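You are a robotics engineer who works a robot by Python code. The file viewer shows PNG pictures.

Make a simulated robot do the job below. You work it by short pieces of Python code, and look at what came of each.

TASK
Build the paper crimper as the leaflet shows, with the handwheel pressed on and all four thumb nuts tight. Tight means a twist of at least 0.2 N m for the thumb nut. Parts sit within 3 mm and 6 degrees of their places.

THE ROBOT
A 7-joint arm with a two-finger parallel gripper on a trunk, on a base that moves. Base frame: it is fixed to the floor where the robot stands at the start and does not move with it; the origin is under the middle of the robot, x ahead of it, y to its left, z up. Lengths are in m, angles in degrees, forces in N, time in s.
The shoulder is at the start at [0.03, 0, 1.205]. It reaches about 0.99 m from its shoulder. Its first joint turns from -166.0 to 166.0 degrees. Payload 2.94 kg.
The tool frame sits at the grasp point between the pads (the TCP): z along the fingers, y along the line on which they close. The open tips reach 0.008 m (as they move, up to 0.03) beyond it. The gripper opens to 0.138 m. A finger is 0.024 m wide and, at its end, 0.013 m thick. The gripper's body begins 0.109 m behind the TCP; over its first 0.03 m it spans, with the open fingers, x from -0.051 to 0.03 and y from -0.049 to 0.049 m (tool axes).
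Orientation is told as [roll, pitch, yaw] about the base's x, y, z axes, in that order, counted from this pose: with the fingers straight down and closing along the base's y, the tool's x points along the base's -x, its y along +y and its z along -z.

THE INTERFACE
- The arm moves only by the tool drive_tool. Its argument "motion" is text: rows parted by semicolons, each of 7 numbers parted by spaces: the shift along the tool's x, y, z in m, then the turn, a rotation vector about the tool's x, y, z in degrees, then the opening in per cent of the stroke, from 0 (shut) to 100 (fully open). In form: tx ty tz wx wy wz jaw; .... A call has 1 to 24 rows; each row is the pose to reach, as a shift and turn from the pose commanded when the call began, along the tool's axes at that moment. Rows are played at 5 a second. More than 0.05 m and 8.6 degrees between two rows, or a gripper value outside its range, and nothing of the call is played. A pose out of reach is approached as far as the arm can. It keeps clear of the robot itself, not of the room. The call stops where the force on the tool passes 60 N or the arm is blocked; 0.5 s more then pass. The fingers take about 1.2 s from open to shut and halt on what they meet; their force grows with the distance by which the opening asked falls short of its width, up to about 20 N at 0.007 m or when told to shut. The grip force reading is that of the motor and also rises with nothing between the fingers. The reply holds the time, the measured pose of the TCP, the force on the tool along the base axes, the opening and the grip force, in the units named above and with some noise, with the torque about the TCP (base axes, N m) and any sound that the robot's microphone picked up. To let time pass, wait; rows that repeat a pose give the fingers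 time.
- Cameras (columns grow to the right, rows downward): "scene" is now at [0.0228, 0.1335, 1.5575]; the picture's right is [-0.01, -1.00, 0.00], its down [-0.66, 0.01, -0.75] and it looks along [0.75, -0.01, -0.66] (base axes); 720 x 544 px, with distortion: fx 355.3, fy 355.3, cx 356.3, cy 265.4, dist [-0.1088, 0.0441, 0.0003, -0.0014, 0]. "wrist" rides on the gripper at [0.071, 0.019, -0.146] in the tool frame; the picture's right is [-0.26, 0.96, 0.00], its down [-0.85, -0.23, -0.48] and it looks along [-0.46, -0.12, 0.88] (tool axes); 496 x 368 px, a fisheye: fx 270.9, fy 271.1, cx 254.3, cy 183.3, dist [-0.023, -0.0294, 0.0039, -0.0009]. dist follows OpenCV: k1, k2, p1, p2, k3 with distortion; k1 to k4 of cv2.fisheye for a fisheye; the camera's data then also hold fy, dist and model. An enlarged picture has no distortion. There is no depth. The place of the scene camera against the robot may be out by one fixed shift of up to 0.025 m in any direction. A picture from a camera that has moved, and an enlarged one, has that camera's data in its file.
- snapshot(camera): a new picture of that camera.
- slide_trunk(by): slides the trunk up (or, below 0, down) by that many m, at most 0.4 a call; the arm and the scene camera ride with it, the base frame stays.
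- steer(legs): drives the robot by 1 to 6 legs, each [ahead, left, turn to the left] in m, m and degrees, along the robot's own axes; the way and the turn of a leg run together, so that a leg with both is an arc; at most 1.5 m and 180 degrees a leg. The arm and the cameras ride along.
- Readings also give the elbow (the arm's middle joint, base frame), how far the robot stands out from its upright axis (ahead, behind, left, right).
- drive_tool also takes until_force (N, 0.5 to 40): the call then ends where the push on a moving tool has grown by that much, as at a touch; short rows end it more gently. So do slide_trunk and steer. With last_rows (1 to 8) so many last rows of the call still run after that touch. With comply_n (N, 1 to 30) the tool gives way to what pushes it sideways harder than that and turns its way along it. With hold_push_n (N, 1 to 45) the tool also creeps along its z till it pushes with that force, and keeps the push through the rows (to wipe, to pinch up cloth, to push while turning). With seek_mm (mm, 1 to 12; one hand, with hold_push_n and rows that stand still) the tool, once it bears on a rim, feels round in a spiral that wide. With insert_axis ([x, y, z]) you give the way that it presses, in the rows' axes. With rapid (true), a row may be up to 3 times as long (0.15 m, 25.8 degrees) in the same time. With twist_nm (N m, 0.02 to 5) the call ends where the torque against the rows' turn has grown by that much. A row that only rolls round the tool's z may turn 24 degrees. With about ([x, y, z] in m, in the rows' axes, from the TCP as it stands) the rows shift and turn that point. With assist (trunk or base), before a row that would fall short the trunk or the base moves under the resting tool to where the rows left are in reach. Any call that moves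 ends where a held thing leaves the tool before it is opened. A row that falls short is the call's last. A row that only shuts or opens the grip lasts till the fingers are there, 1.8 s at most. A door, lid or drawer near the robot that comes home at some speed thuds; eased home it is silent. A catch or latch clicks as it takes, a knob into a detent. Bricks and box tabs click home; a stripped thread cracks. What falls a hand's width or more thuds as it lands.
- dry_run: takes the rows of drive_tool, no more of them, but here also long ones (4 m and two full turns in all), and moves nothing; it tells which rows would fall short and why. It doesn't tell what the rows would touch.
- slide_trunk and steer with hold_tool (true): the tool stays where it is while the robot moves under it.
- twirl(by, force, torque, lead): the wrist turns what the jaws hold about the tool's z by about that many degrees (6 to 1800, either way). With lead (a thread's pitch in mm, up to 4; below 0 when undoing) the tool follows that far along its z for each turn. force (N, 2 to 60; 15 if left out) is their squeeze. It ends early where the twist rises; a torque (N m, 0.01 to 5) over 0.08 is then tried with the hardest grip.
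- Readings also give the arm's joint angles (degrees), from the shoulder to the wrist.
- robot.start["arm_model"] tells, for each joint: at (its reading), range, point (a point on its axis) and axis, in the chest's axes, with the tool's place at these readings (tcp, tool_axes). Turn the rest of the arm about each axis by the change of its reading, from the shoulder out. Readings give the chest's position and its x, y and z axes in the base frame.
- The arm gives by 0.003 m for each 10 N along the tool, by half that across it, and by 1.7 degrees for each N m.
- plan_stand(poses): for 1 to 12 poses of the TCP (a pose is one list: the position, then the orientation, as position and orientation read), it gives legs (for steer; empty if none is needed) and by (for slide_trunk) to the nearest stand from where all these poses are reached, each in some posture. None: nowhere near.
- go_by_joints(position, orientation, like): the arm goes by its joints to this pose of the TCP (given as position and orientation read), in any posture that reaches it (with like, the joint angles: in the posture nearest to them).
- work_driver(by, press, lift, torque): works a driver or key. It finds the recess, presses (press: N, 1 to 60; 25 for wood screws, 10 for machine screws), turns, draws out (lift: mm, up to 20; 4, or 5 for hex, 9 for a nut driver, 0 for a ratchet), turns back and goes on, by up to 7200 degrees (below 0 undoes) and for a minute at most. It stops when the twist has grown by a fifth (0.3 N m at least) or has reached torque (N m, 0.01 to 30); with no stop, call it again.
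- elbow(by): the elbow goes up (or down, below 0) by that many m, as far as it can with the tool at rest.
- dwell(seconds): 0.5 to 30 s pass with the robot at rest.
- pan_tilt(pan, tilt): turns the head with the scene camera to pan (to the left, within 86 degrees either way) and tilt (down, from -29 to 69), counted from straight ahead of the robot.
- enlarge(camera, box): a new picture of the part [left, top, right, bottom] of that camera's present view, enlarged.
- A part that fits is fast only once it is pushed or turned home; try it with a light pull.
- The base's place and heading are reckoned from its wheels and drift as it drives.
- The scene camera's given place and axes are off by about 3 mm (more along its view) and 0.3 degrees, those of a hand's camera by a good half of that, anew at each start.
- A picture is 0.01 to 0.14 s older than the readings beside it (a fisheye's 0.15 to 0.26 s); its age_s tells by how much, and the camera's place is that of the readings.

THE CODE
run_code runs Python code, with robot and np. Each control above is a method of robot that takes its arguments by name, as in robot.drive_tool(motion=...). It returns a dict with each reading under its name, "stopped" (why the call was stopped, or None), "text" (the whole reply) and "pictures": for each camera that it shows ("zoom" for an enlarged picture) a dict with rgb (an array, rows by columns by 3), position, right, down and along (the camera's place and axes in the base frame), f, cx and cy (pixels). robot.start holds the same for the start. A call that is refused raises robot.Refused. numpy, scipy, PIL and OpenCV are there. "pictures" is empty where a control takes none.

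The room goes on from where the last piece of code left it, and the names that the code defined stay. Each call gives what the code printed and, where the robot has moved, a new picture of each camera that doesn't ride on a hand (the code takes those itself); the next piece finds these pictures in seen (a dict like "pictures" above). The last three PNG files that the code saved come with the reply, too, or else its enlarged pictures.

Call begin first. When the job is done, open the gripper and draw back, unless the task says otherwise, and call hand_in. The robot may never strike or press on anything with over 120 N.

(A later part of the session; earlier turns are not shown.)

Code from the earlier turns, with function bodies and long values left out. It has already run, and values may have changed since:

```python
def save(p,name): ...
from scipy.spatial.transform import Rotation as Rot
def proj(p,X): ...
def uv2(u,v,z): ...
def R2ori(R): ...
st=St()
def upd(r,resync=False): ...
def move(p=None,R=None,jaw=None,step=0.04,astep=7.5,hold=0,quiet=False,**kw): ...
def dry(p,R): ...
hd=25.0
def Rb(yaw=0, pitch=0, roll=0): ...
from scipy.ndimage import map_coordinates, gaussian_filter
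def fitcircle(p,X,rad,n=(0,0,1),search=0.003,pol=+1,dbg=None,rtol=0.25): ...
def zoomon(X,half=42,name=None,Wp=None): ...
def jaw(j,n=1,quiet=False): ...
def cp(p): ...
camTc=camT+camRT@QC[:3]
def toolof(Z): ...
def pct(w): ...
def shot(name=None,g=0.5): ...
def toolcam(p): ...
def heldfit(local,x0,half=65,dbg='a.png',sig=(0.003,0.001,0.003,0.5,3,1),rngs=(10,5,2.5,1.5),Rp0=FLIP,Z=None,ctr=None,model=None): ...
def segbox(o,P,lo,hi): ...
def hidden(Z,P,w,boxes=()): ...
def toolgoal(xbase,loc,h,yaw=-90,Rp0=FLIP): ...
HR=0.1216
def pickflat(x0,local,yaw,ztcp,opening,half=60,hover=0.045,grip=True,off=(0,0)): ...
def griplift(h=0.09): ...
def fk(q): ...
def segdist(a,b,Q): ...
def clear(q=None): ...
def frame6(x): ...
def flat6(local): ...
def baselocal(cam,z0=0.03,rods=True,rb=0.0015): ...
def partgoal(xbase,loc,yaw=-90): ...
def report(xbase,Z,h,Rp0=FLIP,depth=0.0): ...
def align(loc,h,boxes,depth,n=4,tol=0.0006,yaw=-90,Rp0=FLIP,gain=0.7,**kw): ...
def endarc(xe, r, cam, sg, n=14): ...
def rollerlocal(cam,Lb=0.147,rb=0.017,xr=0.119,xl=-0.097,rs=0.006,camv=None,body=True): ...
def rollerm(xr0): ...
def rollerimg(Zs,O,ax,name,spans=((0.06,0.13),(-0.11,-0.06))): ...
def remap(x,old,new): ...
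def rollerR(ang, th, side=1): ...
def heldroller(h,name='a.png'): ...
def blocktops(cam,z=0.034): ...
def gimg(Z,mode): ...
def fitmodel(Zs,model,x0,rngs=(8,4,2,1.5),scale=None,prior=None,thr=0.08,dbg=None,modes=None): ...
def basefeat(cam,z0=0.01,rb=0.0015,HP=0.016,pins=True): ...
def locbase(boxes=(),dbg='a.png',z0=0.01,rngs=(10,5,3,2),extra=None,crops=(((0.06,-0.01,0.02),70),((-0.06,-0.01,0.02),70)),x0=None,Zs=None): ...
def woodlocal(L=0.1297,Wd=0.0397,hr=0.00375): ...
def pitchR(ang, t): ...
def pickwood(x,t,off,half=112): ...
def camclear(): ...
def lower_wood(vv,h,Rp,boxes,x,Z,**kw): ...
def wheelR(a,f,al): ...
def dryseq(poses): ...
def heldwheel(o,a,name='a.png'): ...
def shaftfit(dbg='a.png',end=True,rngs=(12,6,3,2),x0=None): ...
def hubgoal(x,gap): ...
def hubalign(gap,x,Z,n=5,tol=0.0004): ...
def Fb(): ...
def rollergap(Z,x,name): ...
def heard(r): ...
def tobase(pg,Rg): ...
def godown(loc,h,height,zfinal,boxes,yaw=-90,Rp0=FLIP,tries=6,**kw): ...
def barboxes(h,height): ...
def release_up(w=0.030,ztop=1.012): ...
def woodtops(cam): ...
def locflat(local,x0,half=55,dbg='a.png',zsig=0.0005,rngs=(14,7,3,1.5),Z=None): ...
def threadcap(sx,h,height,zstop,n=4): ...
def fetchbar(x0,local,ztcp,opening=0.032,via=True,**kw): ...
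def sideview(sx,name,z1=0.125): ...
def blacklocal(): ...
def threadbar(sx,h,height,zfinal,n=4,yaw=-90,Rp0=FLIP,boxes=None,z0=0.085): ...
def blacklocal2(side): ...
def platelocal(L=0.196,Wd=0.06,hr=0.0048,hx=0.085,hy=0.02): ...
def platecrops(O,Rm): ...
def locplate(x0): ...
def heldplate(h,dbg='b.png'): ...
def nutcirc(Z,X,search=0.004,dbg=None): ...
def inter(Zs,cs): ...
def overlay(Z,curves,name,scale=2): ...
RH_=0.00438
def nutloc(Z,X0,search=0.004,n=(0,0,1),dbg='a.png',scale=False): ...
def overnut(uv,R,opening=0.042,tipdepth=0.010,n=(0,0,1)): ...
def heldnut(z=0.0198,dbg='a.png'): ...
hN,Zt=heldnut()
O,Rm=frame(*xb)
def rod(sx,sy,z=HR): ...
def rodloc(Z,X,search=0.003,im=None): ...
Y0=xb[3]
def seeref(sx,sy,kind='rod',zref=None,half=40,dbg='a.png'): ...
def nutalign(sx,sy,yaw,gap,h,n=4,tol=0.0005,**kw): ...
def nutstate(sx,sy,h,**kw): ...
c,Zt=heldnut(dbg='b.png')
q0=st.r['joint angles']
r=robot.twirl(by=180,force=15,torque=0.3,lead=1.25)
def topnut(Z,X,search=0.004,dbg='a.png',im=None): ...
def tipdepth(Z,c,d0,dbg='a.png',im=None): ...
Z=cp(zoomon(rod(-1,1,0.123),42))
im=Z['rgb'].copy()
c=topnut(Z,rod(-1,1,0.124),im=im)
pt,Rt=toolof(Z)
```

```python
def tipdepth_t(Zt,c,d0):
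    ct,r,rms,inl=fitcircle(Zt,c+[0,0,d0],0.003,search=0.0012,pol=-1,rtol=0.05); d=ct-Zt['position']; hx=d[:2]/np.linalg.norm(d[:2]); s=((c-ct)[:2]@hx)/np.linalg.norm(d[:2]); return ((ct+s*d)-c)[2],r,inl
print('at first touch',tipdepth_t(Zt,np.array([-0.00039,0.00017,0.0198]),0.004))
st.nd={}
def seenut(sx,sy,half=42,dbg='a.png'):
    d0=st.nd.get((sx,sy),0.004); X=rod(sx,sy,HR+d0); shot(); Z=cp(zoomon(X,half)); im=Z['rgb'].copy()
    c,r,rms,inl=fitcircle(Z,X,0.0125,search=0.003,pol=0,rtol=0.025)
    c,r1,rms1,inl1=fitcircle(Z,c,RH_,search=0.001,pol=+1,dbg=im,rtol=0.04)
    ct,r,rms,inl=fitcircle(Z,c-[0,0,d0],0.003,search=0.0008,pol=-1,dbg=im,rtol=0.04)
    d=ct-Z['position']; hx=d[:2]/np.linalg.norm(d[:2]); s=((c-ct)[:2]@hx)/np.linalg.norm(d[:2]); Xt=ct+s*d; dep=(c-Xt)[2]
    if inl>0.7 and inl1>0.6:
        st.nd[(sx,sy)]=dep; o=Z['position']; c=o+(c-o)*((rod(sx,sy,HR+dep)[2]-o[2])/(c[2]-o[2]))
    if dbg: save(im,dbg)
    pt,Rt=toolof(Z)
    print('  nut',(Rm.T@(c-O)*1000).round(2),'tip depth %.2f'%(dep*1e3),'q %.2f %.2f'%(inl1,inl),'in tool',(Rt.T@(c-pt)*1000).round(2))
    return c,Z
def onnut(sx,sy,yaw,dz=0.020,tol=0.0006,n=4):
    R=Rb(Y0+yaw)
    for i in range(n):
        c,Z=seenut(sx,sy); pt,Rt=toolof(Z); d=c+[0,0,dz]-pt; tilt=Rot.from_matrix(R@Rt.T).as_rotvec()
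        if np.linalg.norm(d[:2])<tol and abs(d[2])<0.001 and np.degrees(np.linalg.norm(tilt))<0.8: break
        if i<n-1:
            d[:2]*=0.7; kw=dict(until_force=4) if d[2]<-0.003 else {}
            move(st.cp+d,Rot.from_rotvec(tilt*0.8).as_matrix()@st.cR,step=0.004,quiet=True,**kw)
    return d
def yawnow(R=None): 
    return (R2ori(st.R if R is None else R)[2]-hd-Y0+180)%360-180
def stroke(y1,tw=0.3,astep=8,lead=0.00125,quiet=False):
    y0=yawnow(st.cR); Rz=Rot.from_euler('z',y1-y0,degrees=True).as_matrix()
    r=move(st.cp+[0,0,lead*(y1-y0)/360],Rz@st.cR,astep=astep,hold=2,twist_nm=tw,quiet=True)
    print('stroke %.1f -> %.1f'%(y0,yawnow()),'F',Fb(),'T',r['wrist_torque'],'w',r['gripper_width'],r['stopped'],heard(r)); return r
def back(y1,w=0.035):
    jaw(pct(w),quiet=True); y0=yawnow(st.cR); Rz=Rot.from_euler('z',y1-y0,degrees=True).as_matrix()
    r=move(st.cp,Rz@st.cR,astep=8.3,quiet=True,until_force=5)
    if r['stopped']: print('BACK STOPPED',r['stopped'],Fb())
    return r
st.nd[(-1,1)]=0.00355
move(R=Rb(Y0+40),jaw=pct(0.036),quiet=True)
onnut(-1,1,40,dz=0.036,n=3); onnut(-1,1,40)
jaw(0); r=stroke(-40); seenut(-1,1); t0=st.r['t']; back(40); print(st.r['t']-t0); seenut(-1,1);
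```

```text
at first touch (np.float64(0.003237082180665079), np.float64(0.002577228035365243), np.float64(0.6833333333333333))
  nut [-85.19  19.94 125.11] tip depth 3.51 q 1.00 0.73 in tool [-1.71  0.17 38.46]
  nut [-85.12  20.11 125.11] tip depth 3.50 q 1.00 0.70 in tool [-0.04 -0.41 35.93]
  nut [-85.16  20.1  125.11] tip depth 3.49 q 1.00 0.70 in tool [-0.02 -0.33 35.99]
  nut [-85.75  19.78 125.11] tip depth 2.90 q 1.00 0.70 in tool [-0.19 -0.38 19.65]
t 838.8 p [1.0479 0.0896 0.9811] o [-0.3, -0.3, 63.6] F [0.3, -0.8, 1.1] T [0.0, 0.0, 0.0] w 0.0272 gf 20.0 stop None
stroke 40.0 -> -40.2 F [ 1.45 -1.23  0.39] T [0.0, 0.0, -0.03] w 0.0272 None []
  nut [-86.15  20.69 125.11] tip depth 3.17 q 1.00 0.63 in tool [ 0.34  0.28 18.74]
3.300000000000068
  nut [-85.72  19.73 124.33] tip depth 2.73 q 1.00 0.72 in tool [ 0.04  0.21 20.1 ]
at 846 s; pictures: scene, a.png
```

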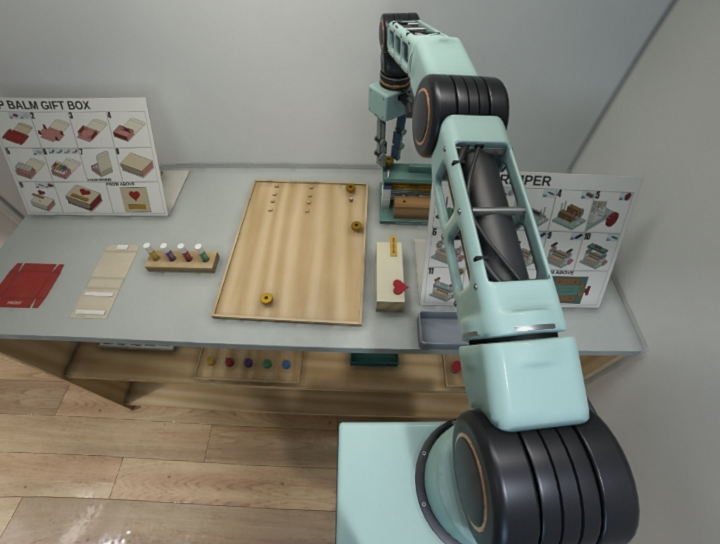

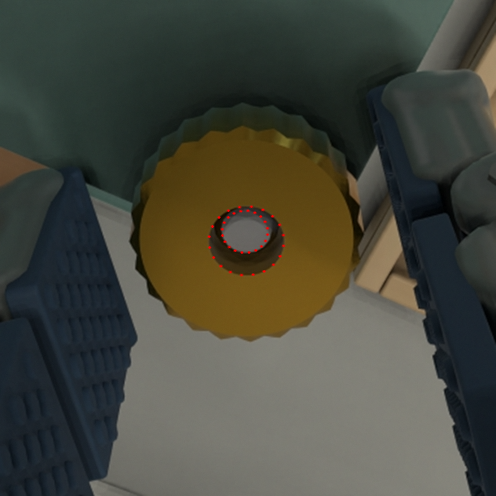

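```python
def cycle(sx,sy,n,tw=0.3,astep=8,a=40):
    for k in range(n):
        onnut(sx,sy,a,tol=0.0008,n=2)
        jaw(0,quiet=True); r=stroke(-a,tw,astep)
        if r['stopped']: return r
        r=back(a)
        if r['stopped']: return r
r=cycle(-1,1,4); seenut(-1,1);
```

```text
nut [-85.66  19.76 124.37] tip depth 2.77 q 1.00 0.73 in tool [ 0.04  0.16 20.06]
stroke 40.1 -> -40.0 F [-0.11 -0.43  0.47] T [-0.01, 0.02, 0.01] w 0.0256 None []
  nut [-85.76  19.75 124.58] tip depth 2.98 q 1.00 0.83 in tool [ 0.24 -0.09 21.06]
  nut [-86.22  19.16 124.6 ] tip depth 3.00 q 1.00 0.83 in tool [ 0.    0.78 18.9 ]
stroke 40.0 -> -40.5 F [-2.72  0.67  0.12] T [0.03, 0.02, 0.04] w 0.0269 None []
  nut [-85.4   20.53 124.35] tip depth 2.75 q 1.00 0.92 in tool [-0.18  0.61 19.02]
stroke 40.0 -> -39.8 F [-0.23  0.36 -0.11] T [-0.01, -0.01, 0.01] w 0.0275 None []
  nut [-85.33  19.92 124.11] tip depth 2.51 q 1.00 0.97 in tool [-0.29 -0.06 19.1 ]
stroke 40.0 -> -40.3 F [-1.6   1.16  2.56] T [0.02, 0.01, 0.03] w 0.0275 None []
  nut [-85.7   19.36 123.85] tip depth 2.25 q 1.00 1.00 in tool [-0.47  1.   18.56]
at 876 s; pictures: scene, a.png
```

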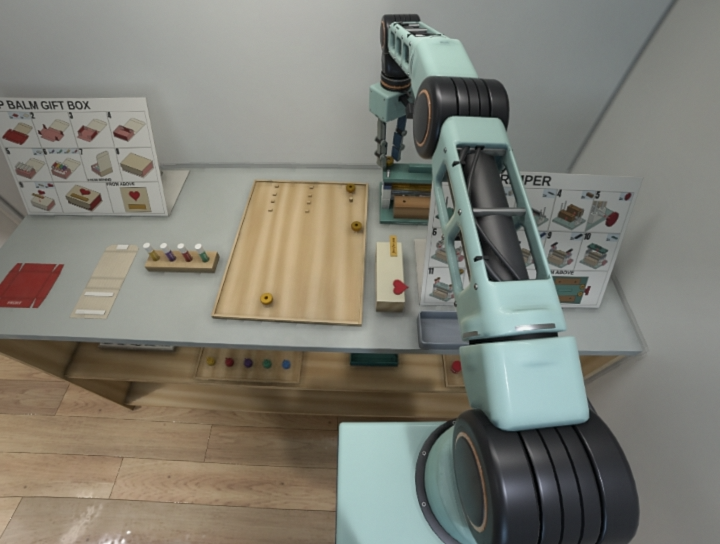

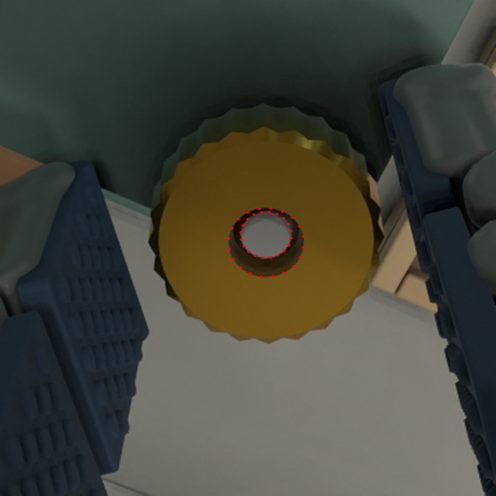

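```python
r=cycle(-1,1,4,tw=0.15,astep=8)
if r is None: r=cycle(-1,1,9,tw=0.15,astep=4)
print(r and r['text']); seenut(-1,1);
```

```text
nut [-85.65  19.38 123.86] tip depth 2.26 q 1.00 1.00 in tool [-0.46  0.95 18.55]
  nut [-85.71  19.53 123.86] tip depth 2.26 q 1.00 1.00 in tool [-0.47 -0.45 19.32]
stroke 39.9 -> -40.1 F [0.4  0.54 0.61] T [-0.03, 0.0, 0.04] w 0.0255 None []
  nut [-85.06  19.04 123.61] tip depth 2.01 q 1.00 1.00 in tool [-0.33 -0.36 20.05]
stroke 40.1 -> -40.1 F [ 0.24  0.59 -0.12] T [0.0, 0.01, 0.06] w 0.0269 None []
  nut [-85.09  18.95 123.32] tip depth 1.72 q 1.00 1.00 in tool [-0.22 -0.19 20.04]
stroke 40.0 -> -40.1 F [ 0.49  0.52 -0.1 ] T [0.01, 0.02, 0.0] w 0.0277 None []
  nut [-84.82  19.03 123.05] tip depth 1.45 q 0.98 1.00 in tool [-0.26 -0.48 19.97]
stroke 40.1 -> -40.2 F [ 0.52 -0.37  0.28] T [0.02, 0.03, -0.03] w 0.0276 None []
  nut [-85.84  19.6  122.76] tip depth 1.16 q 0.98 1.00 in tool [-0.5  -0.29 19.42]
stroke 40.0 -> -40.0 F [-0.35  0.11  0.24] T [0.0, -0.03, 0.0] w 0.0257 None []
  nut [-85.32  19.69 122.51] tip depth 0.91 q 0.98 1.00 in tool [-0.56  0.04 19.6 ]
stroke 40.1 -> -40.2 F [-0.26  0.01 -0.17] T [-0.02, -0.01, 0.04] w 0.0271 None []
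  nut [-84.64  19.71 122.23] tip depth 0.63 q 0.97 1.00 in tool [-0.23 -0.09 19.05]
stroke 40.1 -> -40.1 F [ 0.56 -0.03  0.18] T [0.02, 0.05, 0.01] w 0.0277 None []
  nut [-84.64  19.82 121.96] tip depth 0.36 q 0.97 1.00 in tool [-0.26 -0.31 19.18]
stroke 40.0 -> -40.1 F [ 0.41 -0.34 -0.2 ] T [0.03, -0.03, 0.04] w 0.0276 None []
  nut [-85.2   19.49 121.69] tip depth 0.09 q 0.93 1.00 in tool [-0.27  0.85 19.65]
  nut [-85.59  19.52 121.69] tip depth 0.09 q 0.92 1.00 in tool [ 0.67  0.09 19.94]
stroke 40.0 -> -39.9 F [2.08 0.68 1.9 ] T [0.02, 0.0, 0.0] w 0.0254 None []
  nut [-85.56  19.29 121.45] tip depth -0.15 q 0.92 1.00 in tool [ 0.49 -0.35 18.17]
  nut [-85.48  20.16 121.44] tip depth -0.16 q 0.95 1.00 in tool [-0.98  0.23 22.14]
stroke 40.0 -> -40.1 F [ 0.12 -1.49  0.07] T [0.04, 0.0, 0.07] w 0.0267 None []
  nut [-85.27  19.7  121.2 ] tip depth -0.40 q 0.88 1.00 in tool [-0.07 -0.25 21.8 ]
  nut [-85.12  19.76 121.2 ] tip depth -0.40 q 0.90 1.00 in tool [ 0.07 -0.26 20.23]
stroke 39.9 -> -39.8 F [-0.33  0.47 -0.08] T [-0.01, -0.03, 0.0] w 0.0271 None []
  nut [-85.38  19.69 121.02] tip depth -0.58 q 0.92 1.00 in tool [-0.69 -0.26 20.27]
stroke 40.0 -> 36.1 F [ 0.43 -0.52  0.  ] T [0.01, 0.02, -0.14] w 0.0256 stopped in row 3: the torque grew by the amount asked; the commanded pose is now the measured one []
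t: 973.1
position: [1.048, 0.0895, 0.9762]
orientation: [0.1, -0.2, 59.8]
wrist_force: [-0.3, -0.6, 0.0]
wrist_torque: [0.01, 0.02, -0.14]
gripper_width: 0.0256
finger_force: 20.1
joint angles: [-4.0, 69.8, 4.2, 32.8, -3.9, 77.3, -27.4]
elbow: [0.7496, -0.0982, 1.2888]
joints allow a turn about the tool's z of: [210.0, -150.0]
trunk travel left (down, up): [-0.419, 0.034]
robot x, y, heading: [0.4238, -0.2896, 26.2]
stands out: [0.778, 0.283, 0.283, 0.283]
chest position: [0.4231, -0.2879, 1.1998]
chest axes: [[0.898, 0.44, 0.0], [-0.44, 0.898, 0.0], [0.0, 0.0, 1.0]]
head pan, tilt: [0.0, 55.1]
stopped in row 3: the torque grew by the amount asked; the commanded pose is now the measured one
  nut [-85.56  19.42 121.02] tip depth -0.58 q 0.83 1.00 in tool [-0.23  0.31 19.25]
at 974 s; pictures: scene, a.png
```

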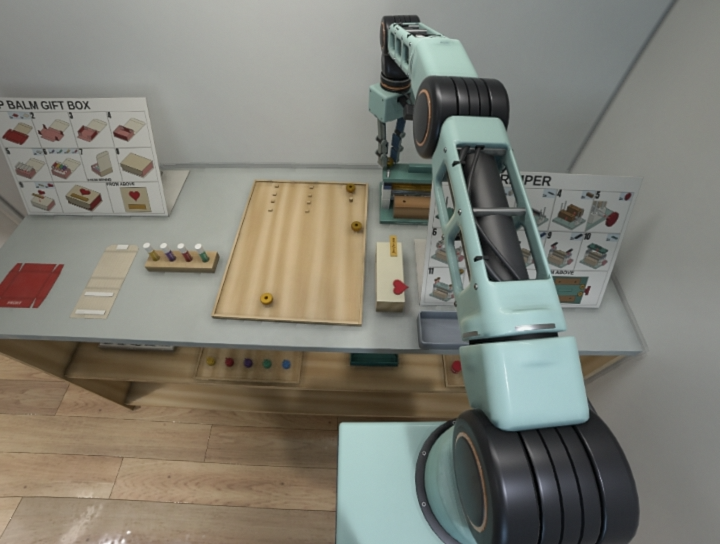

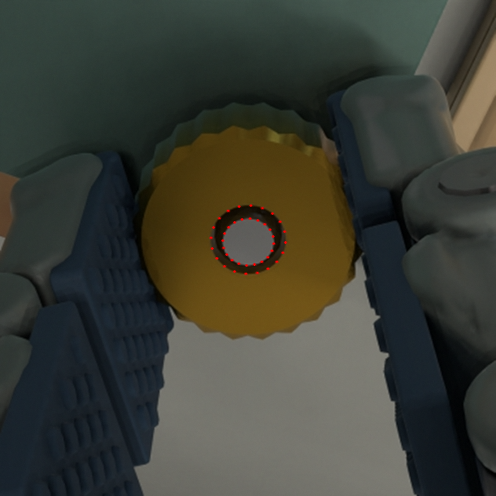

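```python
def tz(n=6):
    T=[robot.dwell(seconds=0.5)['wrist_torque'][2] for i in range(n)]; return np.mean(T)
def knurl(sx,sy):
    """phase of the nut's knurl in the crimper's axes (deg, mod 15)"""
    X=rod(sx,sy,HR+st.nd[(sx,sy)]); shot(); Z=cp(zoomon(X,42)); c,*q=fitcircle(Z,X,RH_,search=0.003,pol=+1,rtol=0.05)
    a=np.radians(np.arange(0,360,0.5)); cam=Z['position']-c; a0=np.arctan2(cam[1],cam[0]); k=np.cos(a-a0)<-0.55
    g=Z['rgb'].astype(float); g=(g[...,0]-g[...,2])/(g.sum(2)+10); s=0
    for rr in(0.0132,0.0135,0.0138):
        uv=proj(Z,c+np.c_[rr*np.cos(a),rr*np.sin(a),-0.001+0*a]); v=map_coordinates(g,[uv[:,1],uv[:,0]],order=1); v=v-gaussian_filter(v,15,mode='wrap'); s=s+(v*np.exp(24j*a))[k].sum()
    return np.degrees(np.angle(s))/24%15
print('T',tz(),'knurl',knurl(-1,1),yawnow())
for k in range(12):
    r=move(R=Rot.from_euler('z',-1,degrees=True).as_matrix()@st.cR,hold=1,quiet=True); T=tz(3)
    print(round(yawnow(st.cR),1),round(yawnow(),1),'T %.3f'%T,r['gripper_width'],Fb(),heard(r))
    if abs(T)>0.3: break
print('knurl',knurl(-1,1))
```

```text
T -0.024999999999999998 knurl 7.052998975781208 36.620000000000005
35.3 35.8 T 0.037 0.0256 [0.06 0.63 0.1 ] []
34.3 34.8 T 0.070 0.0256 [-0.06  0.36 -0.8 ] []
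33.3 33.9 T 0.067 0.0256 [-0.17  0.62  0.3 ] []
32.3 32.8 T 0.080 0.0256 [0.43 1.23 0.4 ] []
31.3 31.9 T 0.083 0.0256 [-1.84  0.04  0.3 ] []
30.3 30.9 T 0.077 0.0256 [-2.43  1.18  0.1 ] []
29.3 29.9 T 0.070 0.0256 [-0.46  1.19  0.1 ] []
28.3 29.0 T 0.090 0.0256 [ 0.34 -0.48  0.8 ] []
27.3 27.9 T 0.063 0.0256 [ 0.81 -0.14 -0.7 ] []
26.3 26.9 T 0.053 0.0256 [ 1.07  0.19 -0.4 ] []
25.3 25.9 T 0.057 0.0256 [ 0.38 -0.38  0.6 ] []
24.3 24.8 T 0.060 0.0256 [-0.41  0.07 -0.2 ] []
knurl 10.466793855388737
at 1002 s; pictures: scene, 1836_zoom.png, 1887_zoom.png
```

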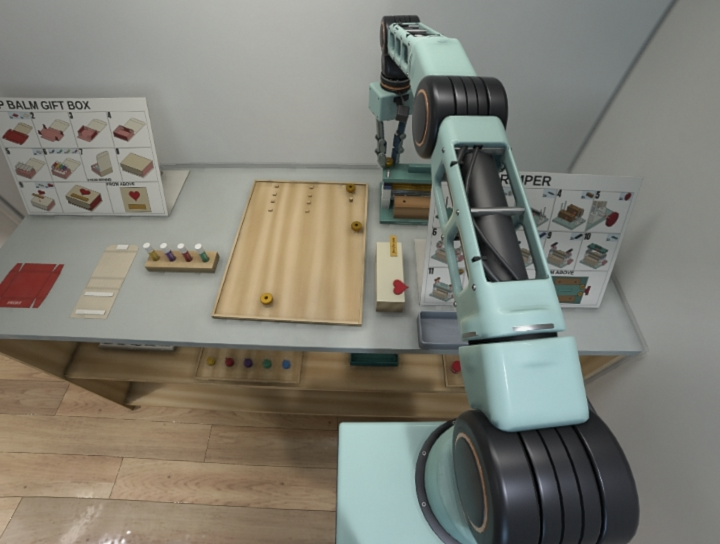

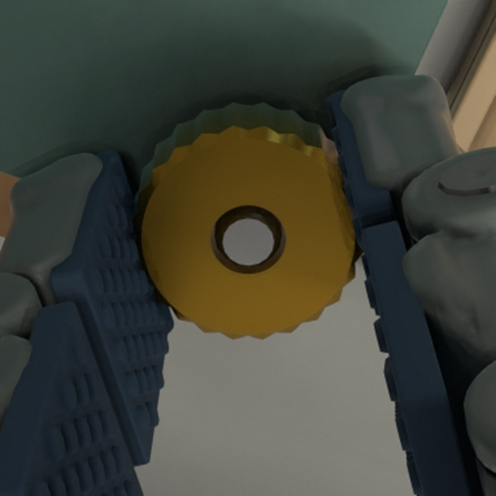

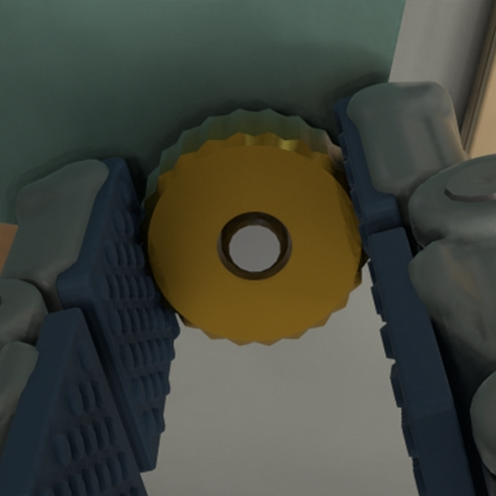

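```python
def creep(lim=-40,step=3,Tgoal=0.3,n=2):
    T=0
    while yawnow(st.cR)-step>=lim-0.1:
        r=move(st.cp+[0,0,-0.00125*step/360],R=Rot.from_euler('z',-step,degrees=True).as_matrix()@st.cR,astep=1.5,hold=1,quiet=True); T=(r['wrist_torque'][2]+n*tz(n))/(n+1)
        print(round(yawnow(st.cR),1),round(yawnow(),1),'T %.3f'%T,r['gripper_width'],Fb(),heard(r))
        if abs(T)>Tgoal: break
    return T
T=creep(); seenut(-1,1);
```

```text
21.3 21.9 T 0.103 0.0256 [ 0.46 -2.93 -0.4 ] []
18.3 19.0 T 0.100 0.0256 [-0.04 -2.82  0.8 ] []
15.3 15.8 T 0.090 0.0256 [ 0.69 -0.41 -0.1 ] []
12.3 12.8 T 0.093 0.0256 [-0.25 -0.33  0.6 ] []
9.3 10.0 T 0.100 0.0256 [-0.48 -0.34 -0.1 ] []
6.3 6.9 T 0.133 0.0256 [0.48 1.1  1.  ] []
3.3 3.9 T 0.117 0.0256 [-0.33  0.25  0.6 ] []
0.3 1.0 T 0.133 0.0256 [-2.63 -0.27 -0.1 ] []
-2.7 -2.1 T 0.120 0.0256 [-2.   -0.32 -0.4 ] []
-5.7 -5.1 T 0.127 0.0256 [-2.36 -1.15  0.8 ] []
-8.7 -8.1 T 0.117 0.0256 [-3.04  0.79  0.5 ] []
-11.7 -11.1 T 0.137 0.0256 [-2.7  -0.67 -0.3 ] []
-14.7 -14.0 T 0.130 0.0256 [-2.32 -0.07  0.6 ] []
-17.7 -17.3 T 0.130 0.0256 [-3.01 -0.64 -0.5 ] []
-20.7 -20.2 T 0.143 0.0256 [-1.11 -0.28  0.7 ] []
-23.7 -23.2 T 0.077 0.0256 [-1.33 -0.29 -2.  ] []
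-26.7 -25.9 T 0.157 0.0256 [-2.07 -0.73 -3.3 ] []
-29.7 -28.9 T 0.147 0.0256 [-1.48 -0.88 -1.3 ] []
-32.7 -32.1 T 0.167 0.0256 [ 0.63 -1.8   0.4 ] []
-35.7 -34.8 T 0.123 0.0261 [-1.36 -2.35 -0.4 ] []
-38.7 -38.0 T 0.153 0.0261 [-2.25 -1.64  0.3 ] []
  nut [-85.85  19.92 120.81] tip depth -0.79 q 0.77 1.00 in tool [-0.11  0.35 19.28]
at 1039 s; pictures: scene, a.png
```

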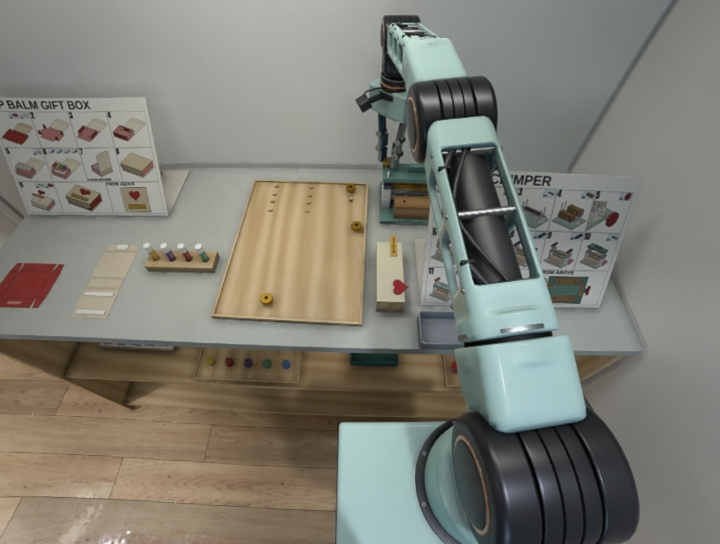

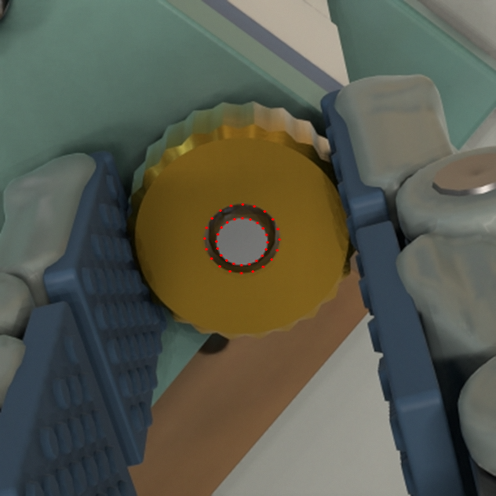

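```python
def creep(sx,sy,lim=-40,step=5,Tgoal=0.3,n=2):
    T=0; k0=knurl(sx,sy); tot=0; y00=yawnow()
    while yawnow(st.cR)-step>=lim-0.6:
        r=move(st.cp+[0,0,-0.00125*step/360],R=Rot.from_euler('z',-step,degrees=True).as_matrix()@st.cR,astep=1.7,hold=1,quiet=True); T=(r['wrist_torque'][2]+n*tz(n))/(n+1)
        cp0,cR0=st.cp.copy(),st.cR.copy(); k=knurl(sx,sy); st.cp,st.cR=cp0,cR0
        dk=(k0-k-step/2+7.5)%15-7.5+step/2; tot+=dk; k0=k
        print('hand %.1f nut %.1f (%.1f)'%(y00-yawnow(),tot,dk),'T %.3f'%T,r['gripper_width'],Fb(),heard(r))
        if abs(T)>Tgoal: break
    return T
print(knurl(-1,1)); back(40); print(knurl(-1,1)); onnut(-1,1,40,dz=0.019); print('T0',tz(4)); jaw(0); print(knurl(-1,1))
T=creep(-1,1); seenut(-1,1);
```

```text
8.857554020769552
9.25326264012725
  nut [-85.48  19.37 120.84] tip depth -0.76 q 0.88 1.00 in tool [ 0.    0.25 18.7 ]
T0 -0.002500000000000001
t 1047.3 p [1.0482 0.0896 0.9758] o [0.2, -0.1, 63.7] F [0.2, -0.3, -0.6] T [-0.04, -0.02, 0.01] w 0.0273 gf 19.9 stop None
9.225249967570644
hand 4.9 nut 0.7 (0.7) T 0.140 0.0275 [ 0.24 -0.22 -0.25] []
hand 9.8 nut 1.5 (0.8) T 0.107 0.0275 [ 0.32 -0.06  0.18] []
hand 14.6 nut 1.8 (0.3) T 0.120 0.0275 [0.22 0.36 0.16] []
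hand 19.8 nut 1.8 (-0.0) T 0.053 0.0274 [-0.09 -1.8  -2.85] []
hand 24.8 nut 1.6 (-0.1) T -0.027 0.0269 [ 0.12  2.35 -2.45] []
hand 30.0 nut 1.5 (-0.1) T -0.043 0.0258 [-2.78 -0.39 -0.32] []
hand 34.6 nut 2.8 (1.3) T 0.123 0.0256 [-0.64 -1.34 -0.42] []
hand 39.8 nut 7.1 (4.2) T 0.180 0.0256 [ 0.4  -1.13 -0.61] []
hand 44.2 nut 10.6 (3.5) T 0.327 0.0258 [-0.17 -0.22 -0.5 ] []
  nut [-85.62  19.71 120.82] tip depth -0.78 q 0.80 1.00 in tool [ 0.32  0.35 19.47]
at 1071 s; pictures: scene, a.png
```

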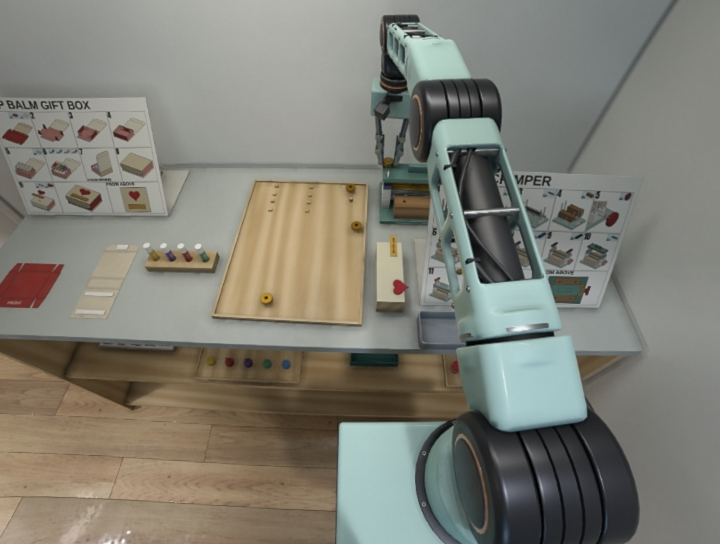

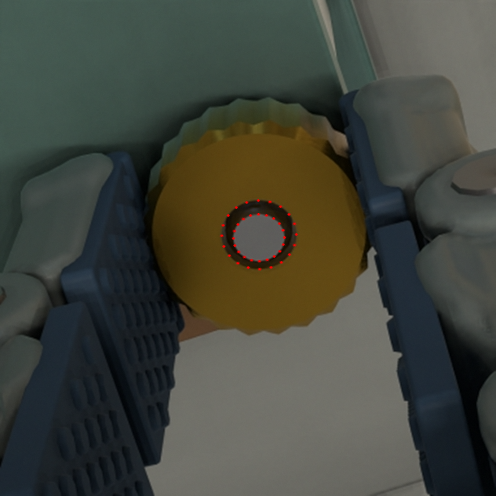

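```python
print('T',tz(6),st.r['gripper_width'],yawnow(),yawnow(st.cR))
T=creep(-1,1,lim=yawnow(st.cR)-5,step=1,Tgoal=0.42,n=4)
```

```text
T 0.30000000000000004 0.0258 -4.180000000000007 -5.0
hand 1.0 nut -0.3 (-0.3) T 0.334 0.0258 [ 0.64 -0.17  0.17] []
hand 2.0 nut -0.5 (-0.1) T 0.318 0.0263 [ 0.19 -0.78 -0.35] []
hand 3.4 nut -0.7 (-0.3) T 0.282 0.0263 [-0.37  2.52  0.09] []
hand 4.1 nut -0.7 (0.1) T 0.308 0.0263 [ 0.38 -0.89 -0.87] []
hand 5.2 nut -0.6 (0.1) T 0.260 0.0267 [ 0.75 -0.46 -0.09] []
at 1090 s; pictures: scene, 2068_zoom.png, 2076_zoom.png, 2084_zoom.png
```

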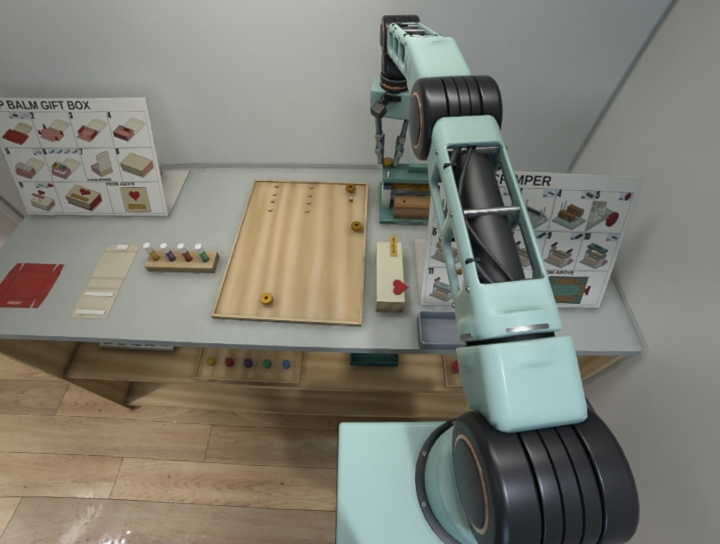

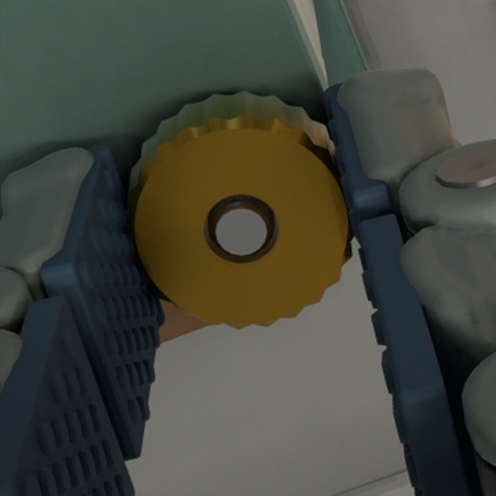

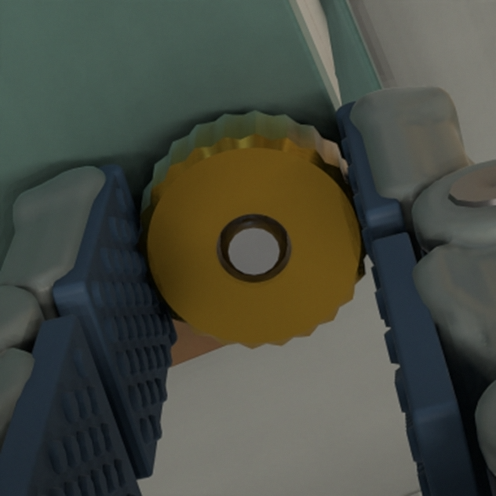

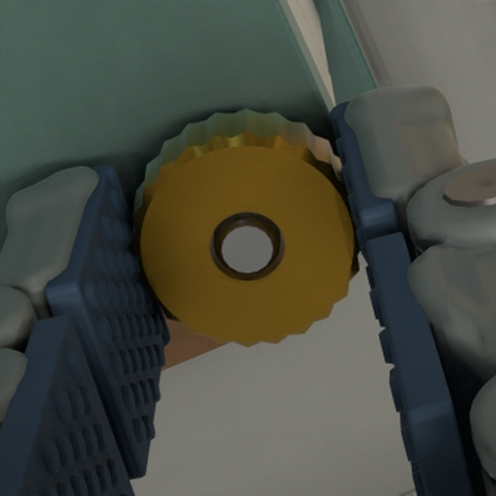

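```python
move(R=st.R,quiet=True); jaw(pct(0.035)); print(knurl(-1,1)); seenut(-1,1)
move(st.cp+[0,0,0.012],step=0.004,until_force=5,quiet=True); r=move(st.cp+[0,0,0.035],step=0.012)
x,Z=locbase(z0=0.125,dbg='b.png',crops=(((0.06,-0.03,0.02),70),((-0.07,0.0,0.02),70)))
move(uv2(0.25,0.90,1.03),Rb(0),quiet=True); print(dry(uv2(0.088,0.655,0.865),Rb(0)))
move(uv2(0.088,0.655,0.96),Rb(0),quiet=True); print(clear())
X,Z=overnut((0.088,0.657),Rb(0))
```

```text
t 1091.3 p [1.0478 0.0896 0.9775] o [0.3, -0.2, 14.3] F [-1.1, 0.7, -1.0] T [0.01, 0.01, 0.01] w 0.035 gf 0.1 stop None
14.1044221452456
  nut [-86.35  20.27 120.8 ] tip depth -0.80 q 0.87 1.00 in tool [-0.77  0.45 20.23]
t 1094.4 p [1.0478 0.0901 1.0225] o [0.3, -0.2, 14.3] F [-0.1, 0.1, 0.4] T [0.01, -0.02, 0.0] w 0.035 gf 0.0 stop None
base [ 0.4458  0.9656  0.8358 -1.3628 -0.0609 -0.0626] d [-0.9618 -0.1299 -0.3596] [  0.21   0.83 215.  ]
every row is in reach
{'upper': np.float64(0.497), 'fore': np.float64(0.405), 'hand': np.float64(0.355), 'cam': np.float64(0.429), 'wrist': array([0.089, 0.654, 1.234]), 'elbow': array([0.274, 0.468, 1.469])}
nut r 4.391 inl 1.00 dz 0.51 | R 12.523 inl 0.73 dz 1.00 | off [0.02 0.01 0.  ]
nut in tool [ 3.6518 -0.5955 51.2093] [0.0904 0.6535 0.845 ]
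nut r 4.400 inl 1.00 dz 0.84 | R 12.777 inl 0.58 dz 4.59 | off [ 0.34 -0.11  0.  ]
nut in tool [-0.2137 -0.5678 37.7628] [0.0905 0.6536 0.845 ]
nut r 4.398 inl 1.00 dz 0.77 | R 12.752 inl 0.62 dz 4.23 | off [ 0.3  -0.09  0.  ]
nut in tool [-0.1643 -0.5955 37.6801] [0.0911 0.6534 0.845 ]
nut r 4.388 inl 1.00 dz 0.36 | R 12.746 inl 0.60 dz 4.16 | off [ 0.33 -0.06  0.  ]
t 1105.3 p [0.6314 0.1927 0.8635] o [0.0, -0.1, 24.9] F [-0.7, -0.2, -0.5] T [0.0, 0.0, -0.02] w 0.042 gf 0.1 stop None
nut r 4.384 inl 1.00 dz 0.15 | R 12.608 inl 0.63 dz 1.95 | off [ 0.18 -0.03  0.  ]
nut in tool [ 0.1331  0.7246 18.672 ]
at 1106 s; pictures: scene, b.png, a.png
```

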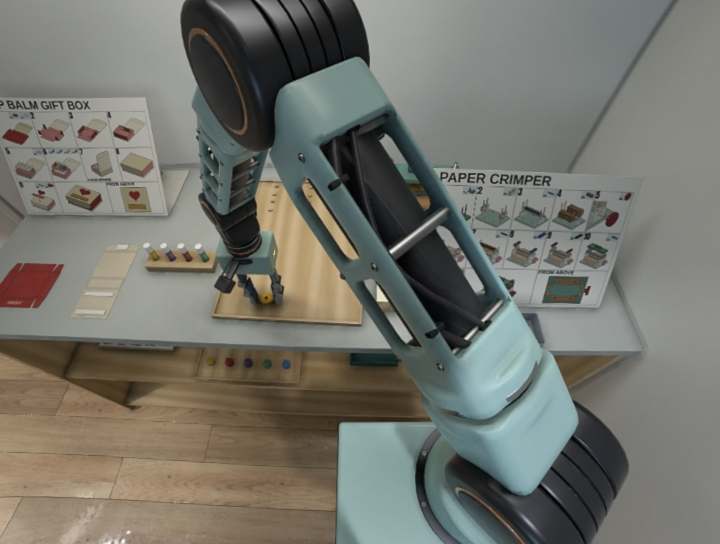

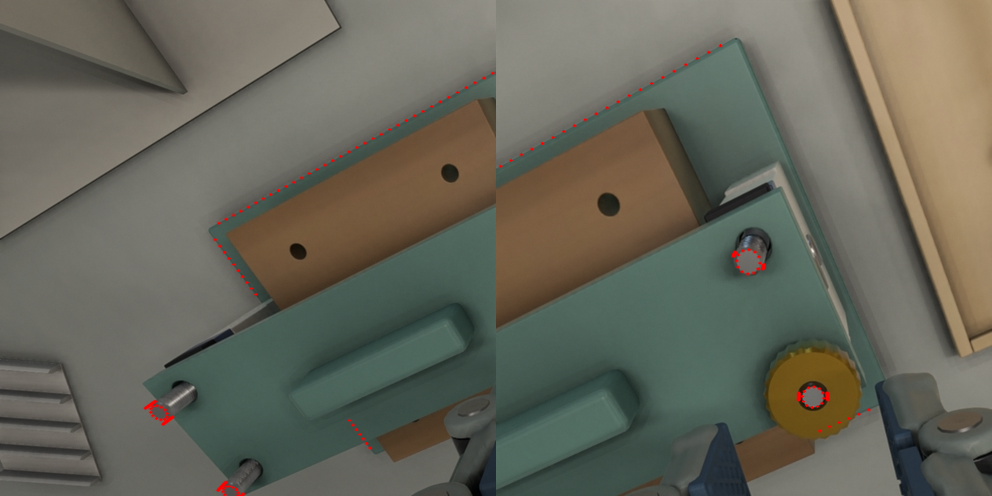

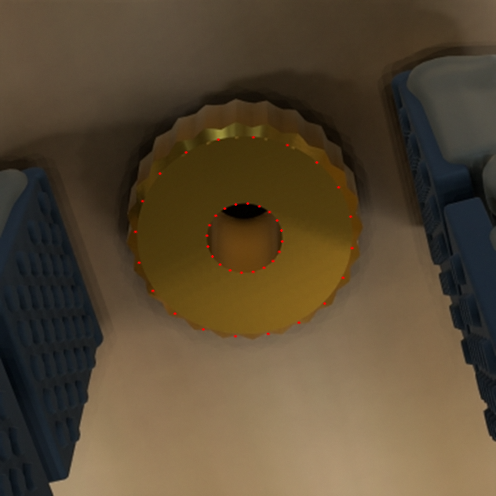

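```python
def heldnut2(z=0.019,dbg='a.png'):
    shot(); Z=cp(zoomon(st.p+st.R@[0,0,z],42)); Zt=toolcam(Z); im=Z['rgb'].copy()
    c,r,rms,inl=fitcircle(Zt,np.array([0,0,z]),RH_,n=(0,0,-1),search=0.004,pol=+1,dbg=im,rtol=0.08); save(im,dbg)
    c2=camTc+(c-camTc)*0.004375/r; print('held nut',(c*1000).round(2),'r %.3f %.2f'%(r*1e3,inl),'scaled',(c2*1000).round(2)); return c2
jaw(0,quiet=True); jaw(0)
hN=heldnut2()
move(st.cp+[0,0,0.015],step=0.004,quiet=True); move(st.cp+[0,0,0.09],step=0.02)
h2=heldnut2(); print(h2-hN)
pg=rod(1,1)+[0,0,0.035+0.052]; print(dry(pg,Rb(Y0+40)))
move(uv2(0.2,0.80,1.03),quiet=True); move(uv2(0.28,0.88,1.045),Rb(Y0+40),quiet=True); move(uv2(0.36,0.95,1.045),quiet=True); print(clear())
move(pg,Rb(Y0+40),step=0.03); print(clear(),camclear())
W=shot('w.png'); Z=cp(zoomon(rod(1,0),50)); im=Z['rgb'].copy()
ct=rodloc(Z,rod(1,1),im=im); cn=rodloc(Z,rod(1,-1),im=im); save(im,'a.png'); print(st.r['joint angles'])
```

```text
t 1106.8 p [0.6313 0.1928 0.8635] o [0.0, -0.1, 24.9] F [0.7, 0.1, 0.5] T [0.01, -0.01, -0.03] w 0.0255 gf 20.3 stop None
held nut [ 0.32  0.24 19.  ] r 4.394 1.00 scaled [ 0.62  0.32 18.3 ]
t 1109.9 p [0.6297 0.1944 0.9689] o [0.0, -0.1, 24.9] F [-0.4, 0.3, -0.5] T [0.0, -0.03, -0.02] w 0.0255 gf 19.7 stop None
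held nut [ 0.56  0.33 19.  ] r 4.628 0.85 scaled [4.4  1.37 9.93]
[ 0.0038  0.0011 -0.0084]
every row is in reach
{'upper': np.float64(0.349), 'fore': np.float64(0.26), 'hand': np.float64(0.166), 'cam': np.float64(0.148), 'wrist': array([0.358, 0.951, 1.319]), 'elbow': array([0.413, 0.608, 1.373])}
t 1116.0 p [ 1.1175 -0.0627  1.0451] o [0.0, 0.1, 63.9] F [0.4, -0.5, 0.4] T [-0.05, -0.06, -0.01] w 0.0255 gf 19.3 stop None
{'upper': np.float64(0.271), 'fore': np.float64(0.223), 'hand': np.float64(0.183), 'cam': np.float64(0.163), 'wrist': array([0.531, 0.984, 1.318]), 'elbow': array([0.489, 0.636, 1.3  ])} 0.136
  rod [ 83.59  21.3  121.6 ] r 3.08 inl 0.87
  rod [ 83.59 -18.7  121.6 ] r 2.97 inl 1.00
[10.0, 68.5, 6.6, 24.3, -6.3, 87.4, -45.0]
at 1116 s; pictures: scene, w.png, a.png
```

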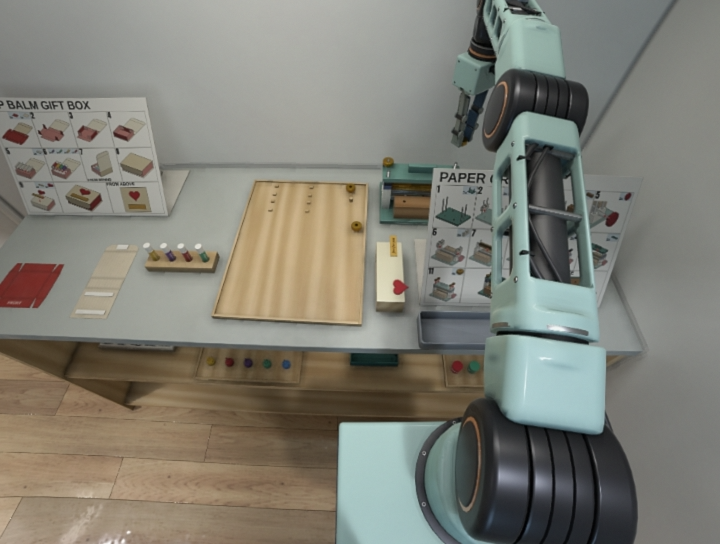

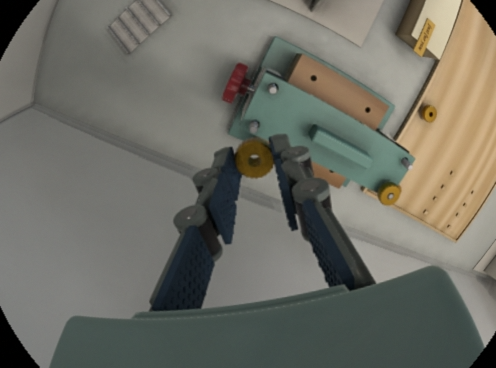

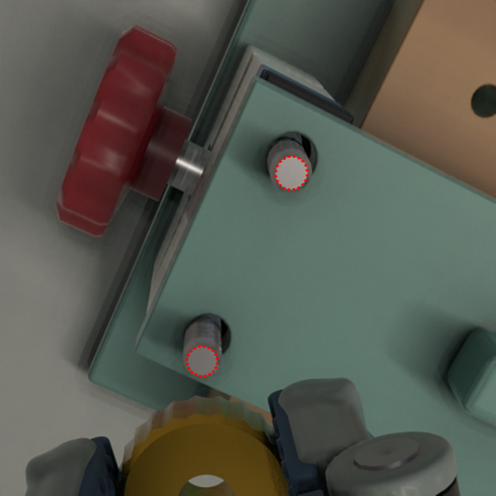

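```python
h2=heldnut2(dbg='b.png'); hN=np.array([0.0005,0.0003,0.0185])
e=nutalign(1,1,40,0.003,hN,n=5)
```

```text
held nut [ 0.3   0.23 19.  ] r 4.365 0.72 scaled [ 0.13  0.19 19.39]
  rod [ 83.74 -18.77 121.6 ] r 2.96 inl 1.00
nut bottom rel. rod tip [-1.28  0.24 53.32] rot [ 0.06  0.05 -0.13]
  rod [ 84.22 -19.56 121.6 ] r 2.96 inl 1.00
nut bottom rel. rod tip [ 1.39 -0.49  3.21] rot [ 0.13  0.03 -0.13]
  rod [ 84.82 -19.87 121.6 ] r 2.96 inl 1.00
nut bottom rel. rod tip [0.25 0.56 3.08] rot [ 0.08  0.1  -0.11]
  rod [ 84.71 -19.91 121.6 ] r 2.96 inl 1.00
nut bottom rel. rod tip [0.31 0.51 3.06] rot [ 0.06  0.08 -0.08]
  rod [ 84.93 -20.09 121.6 ] r 2.97 inl 1.00
nut bottom rel. rod tip [ 0.06 -0.21  2.69] rot [0.12 0.08 0.24]
at 1123 s; pictures: scene, b.png, a.png
```

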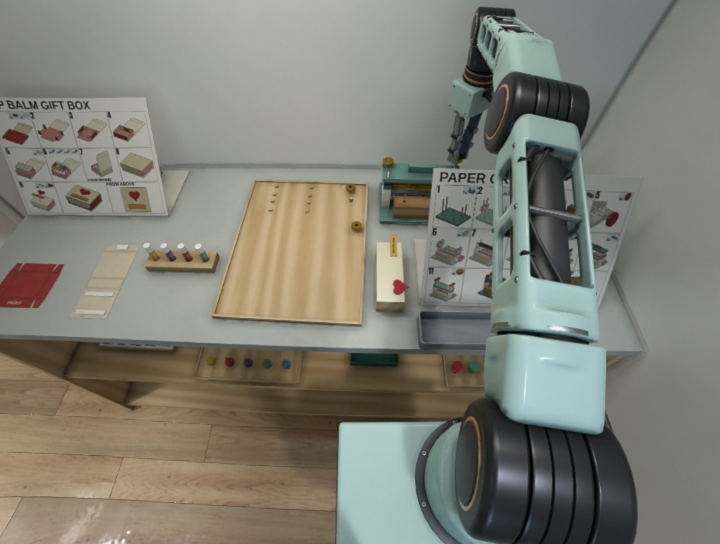

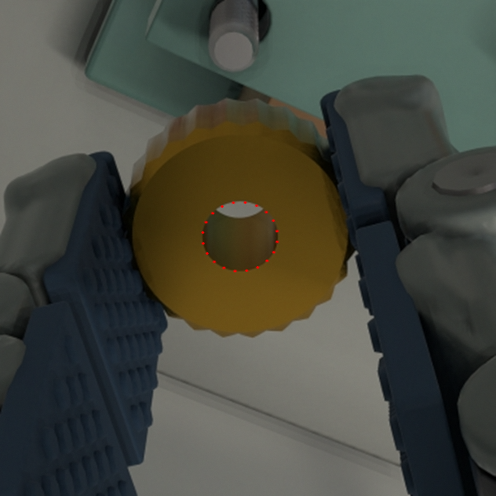

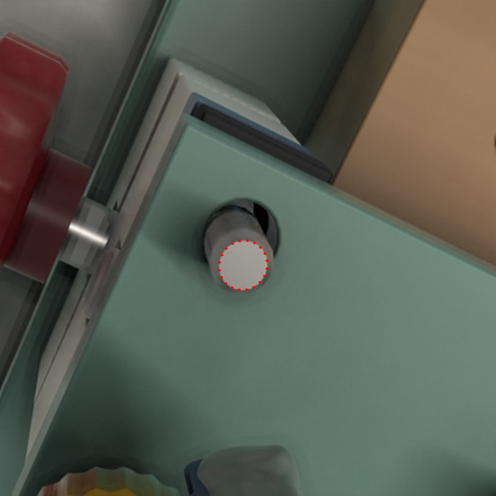

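```python
r=move(st.cp+[0,0,-0.020],step=0.001,until_force=3); print(heard(r))
e=nutstate(1,1,hN); h2=heldnut2(dbg='b.png')
```

```text
!! stopped in row 18: the force on the tool changed by as much as was asked; the commanded pose now lies on the row's line, as far along as the tool got []
t 1126.7 p [ 1.1173 -0.0662  0.9811] o [-0.1, 0.0, 63.5] F [0.3, -0.4, 0.2] T [0.01, 0.03, 0.02] w 0.0255 gf 19.9 stop stopped in row 18: the force on the tool changed by as much as was asked; the commanded pose now lies on the row's line, as far along as the tool got
[]
  rod [ 84.61 -19.98 121.6 ] r 2.96 inl 1.00
nut bottom rel. rod tip [ -0.07  -0.05 -11.62] F [1.29 0.63 0.28] T [0.0, -0.01, 0.0]
held nut [ 0.38  0.23 19.  ] r 4.387 1.00 scaled [ 0.56  0.28 18.56]
at 1128 s; pictures: scene, a.png, b.png
```

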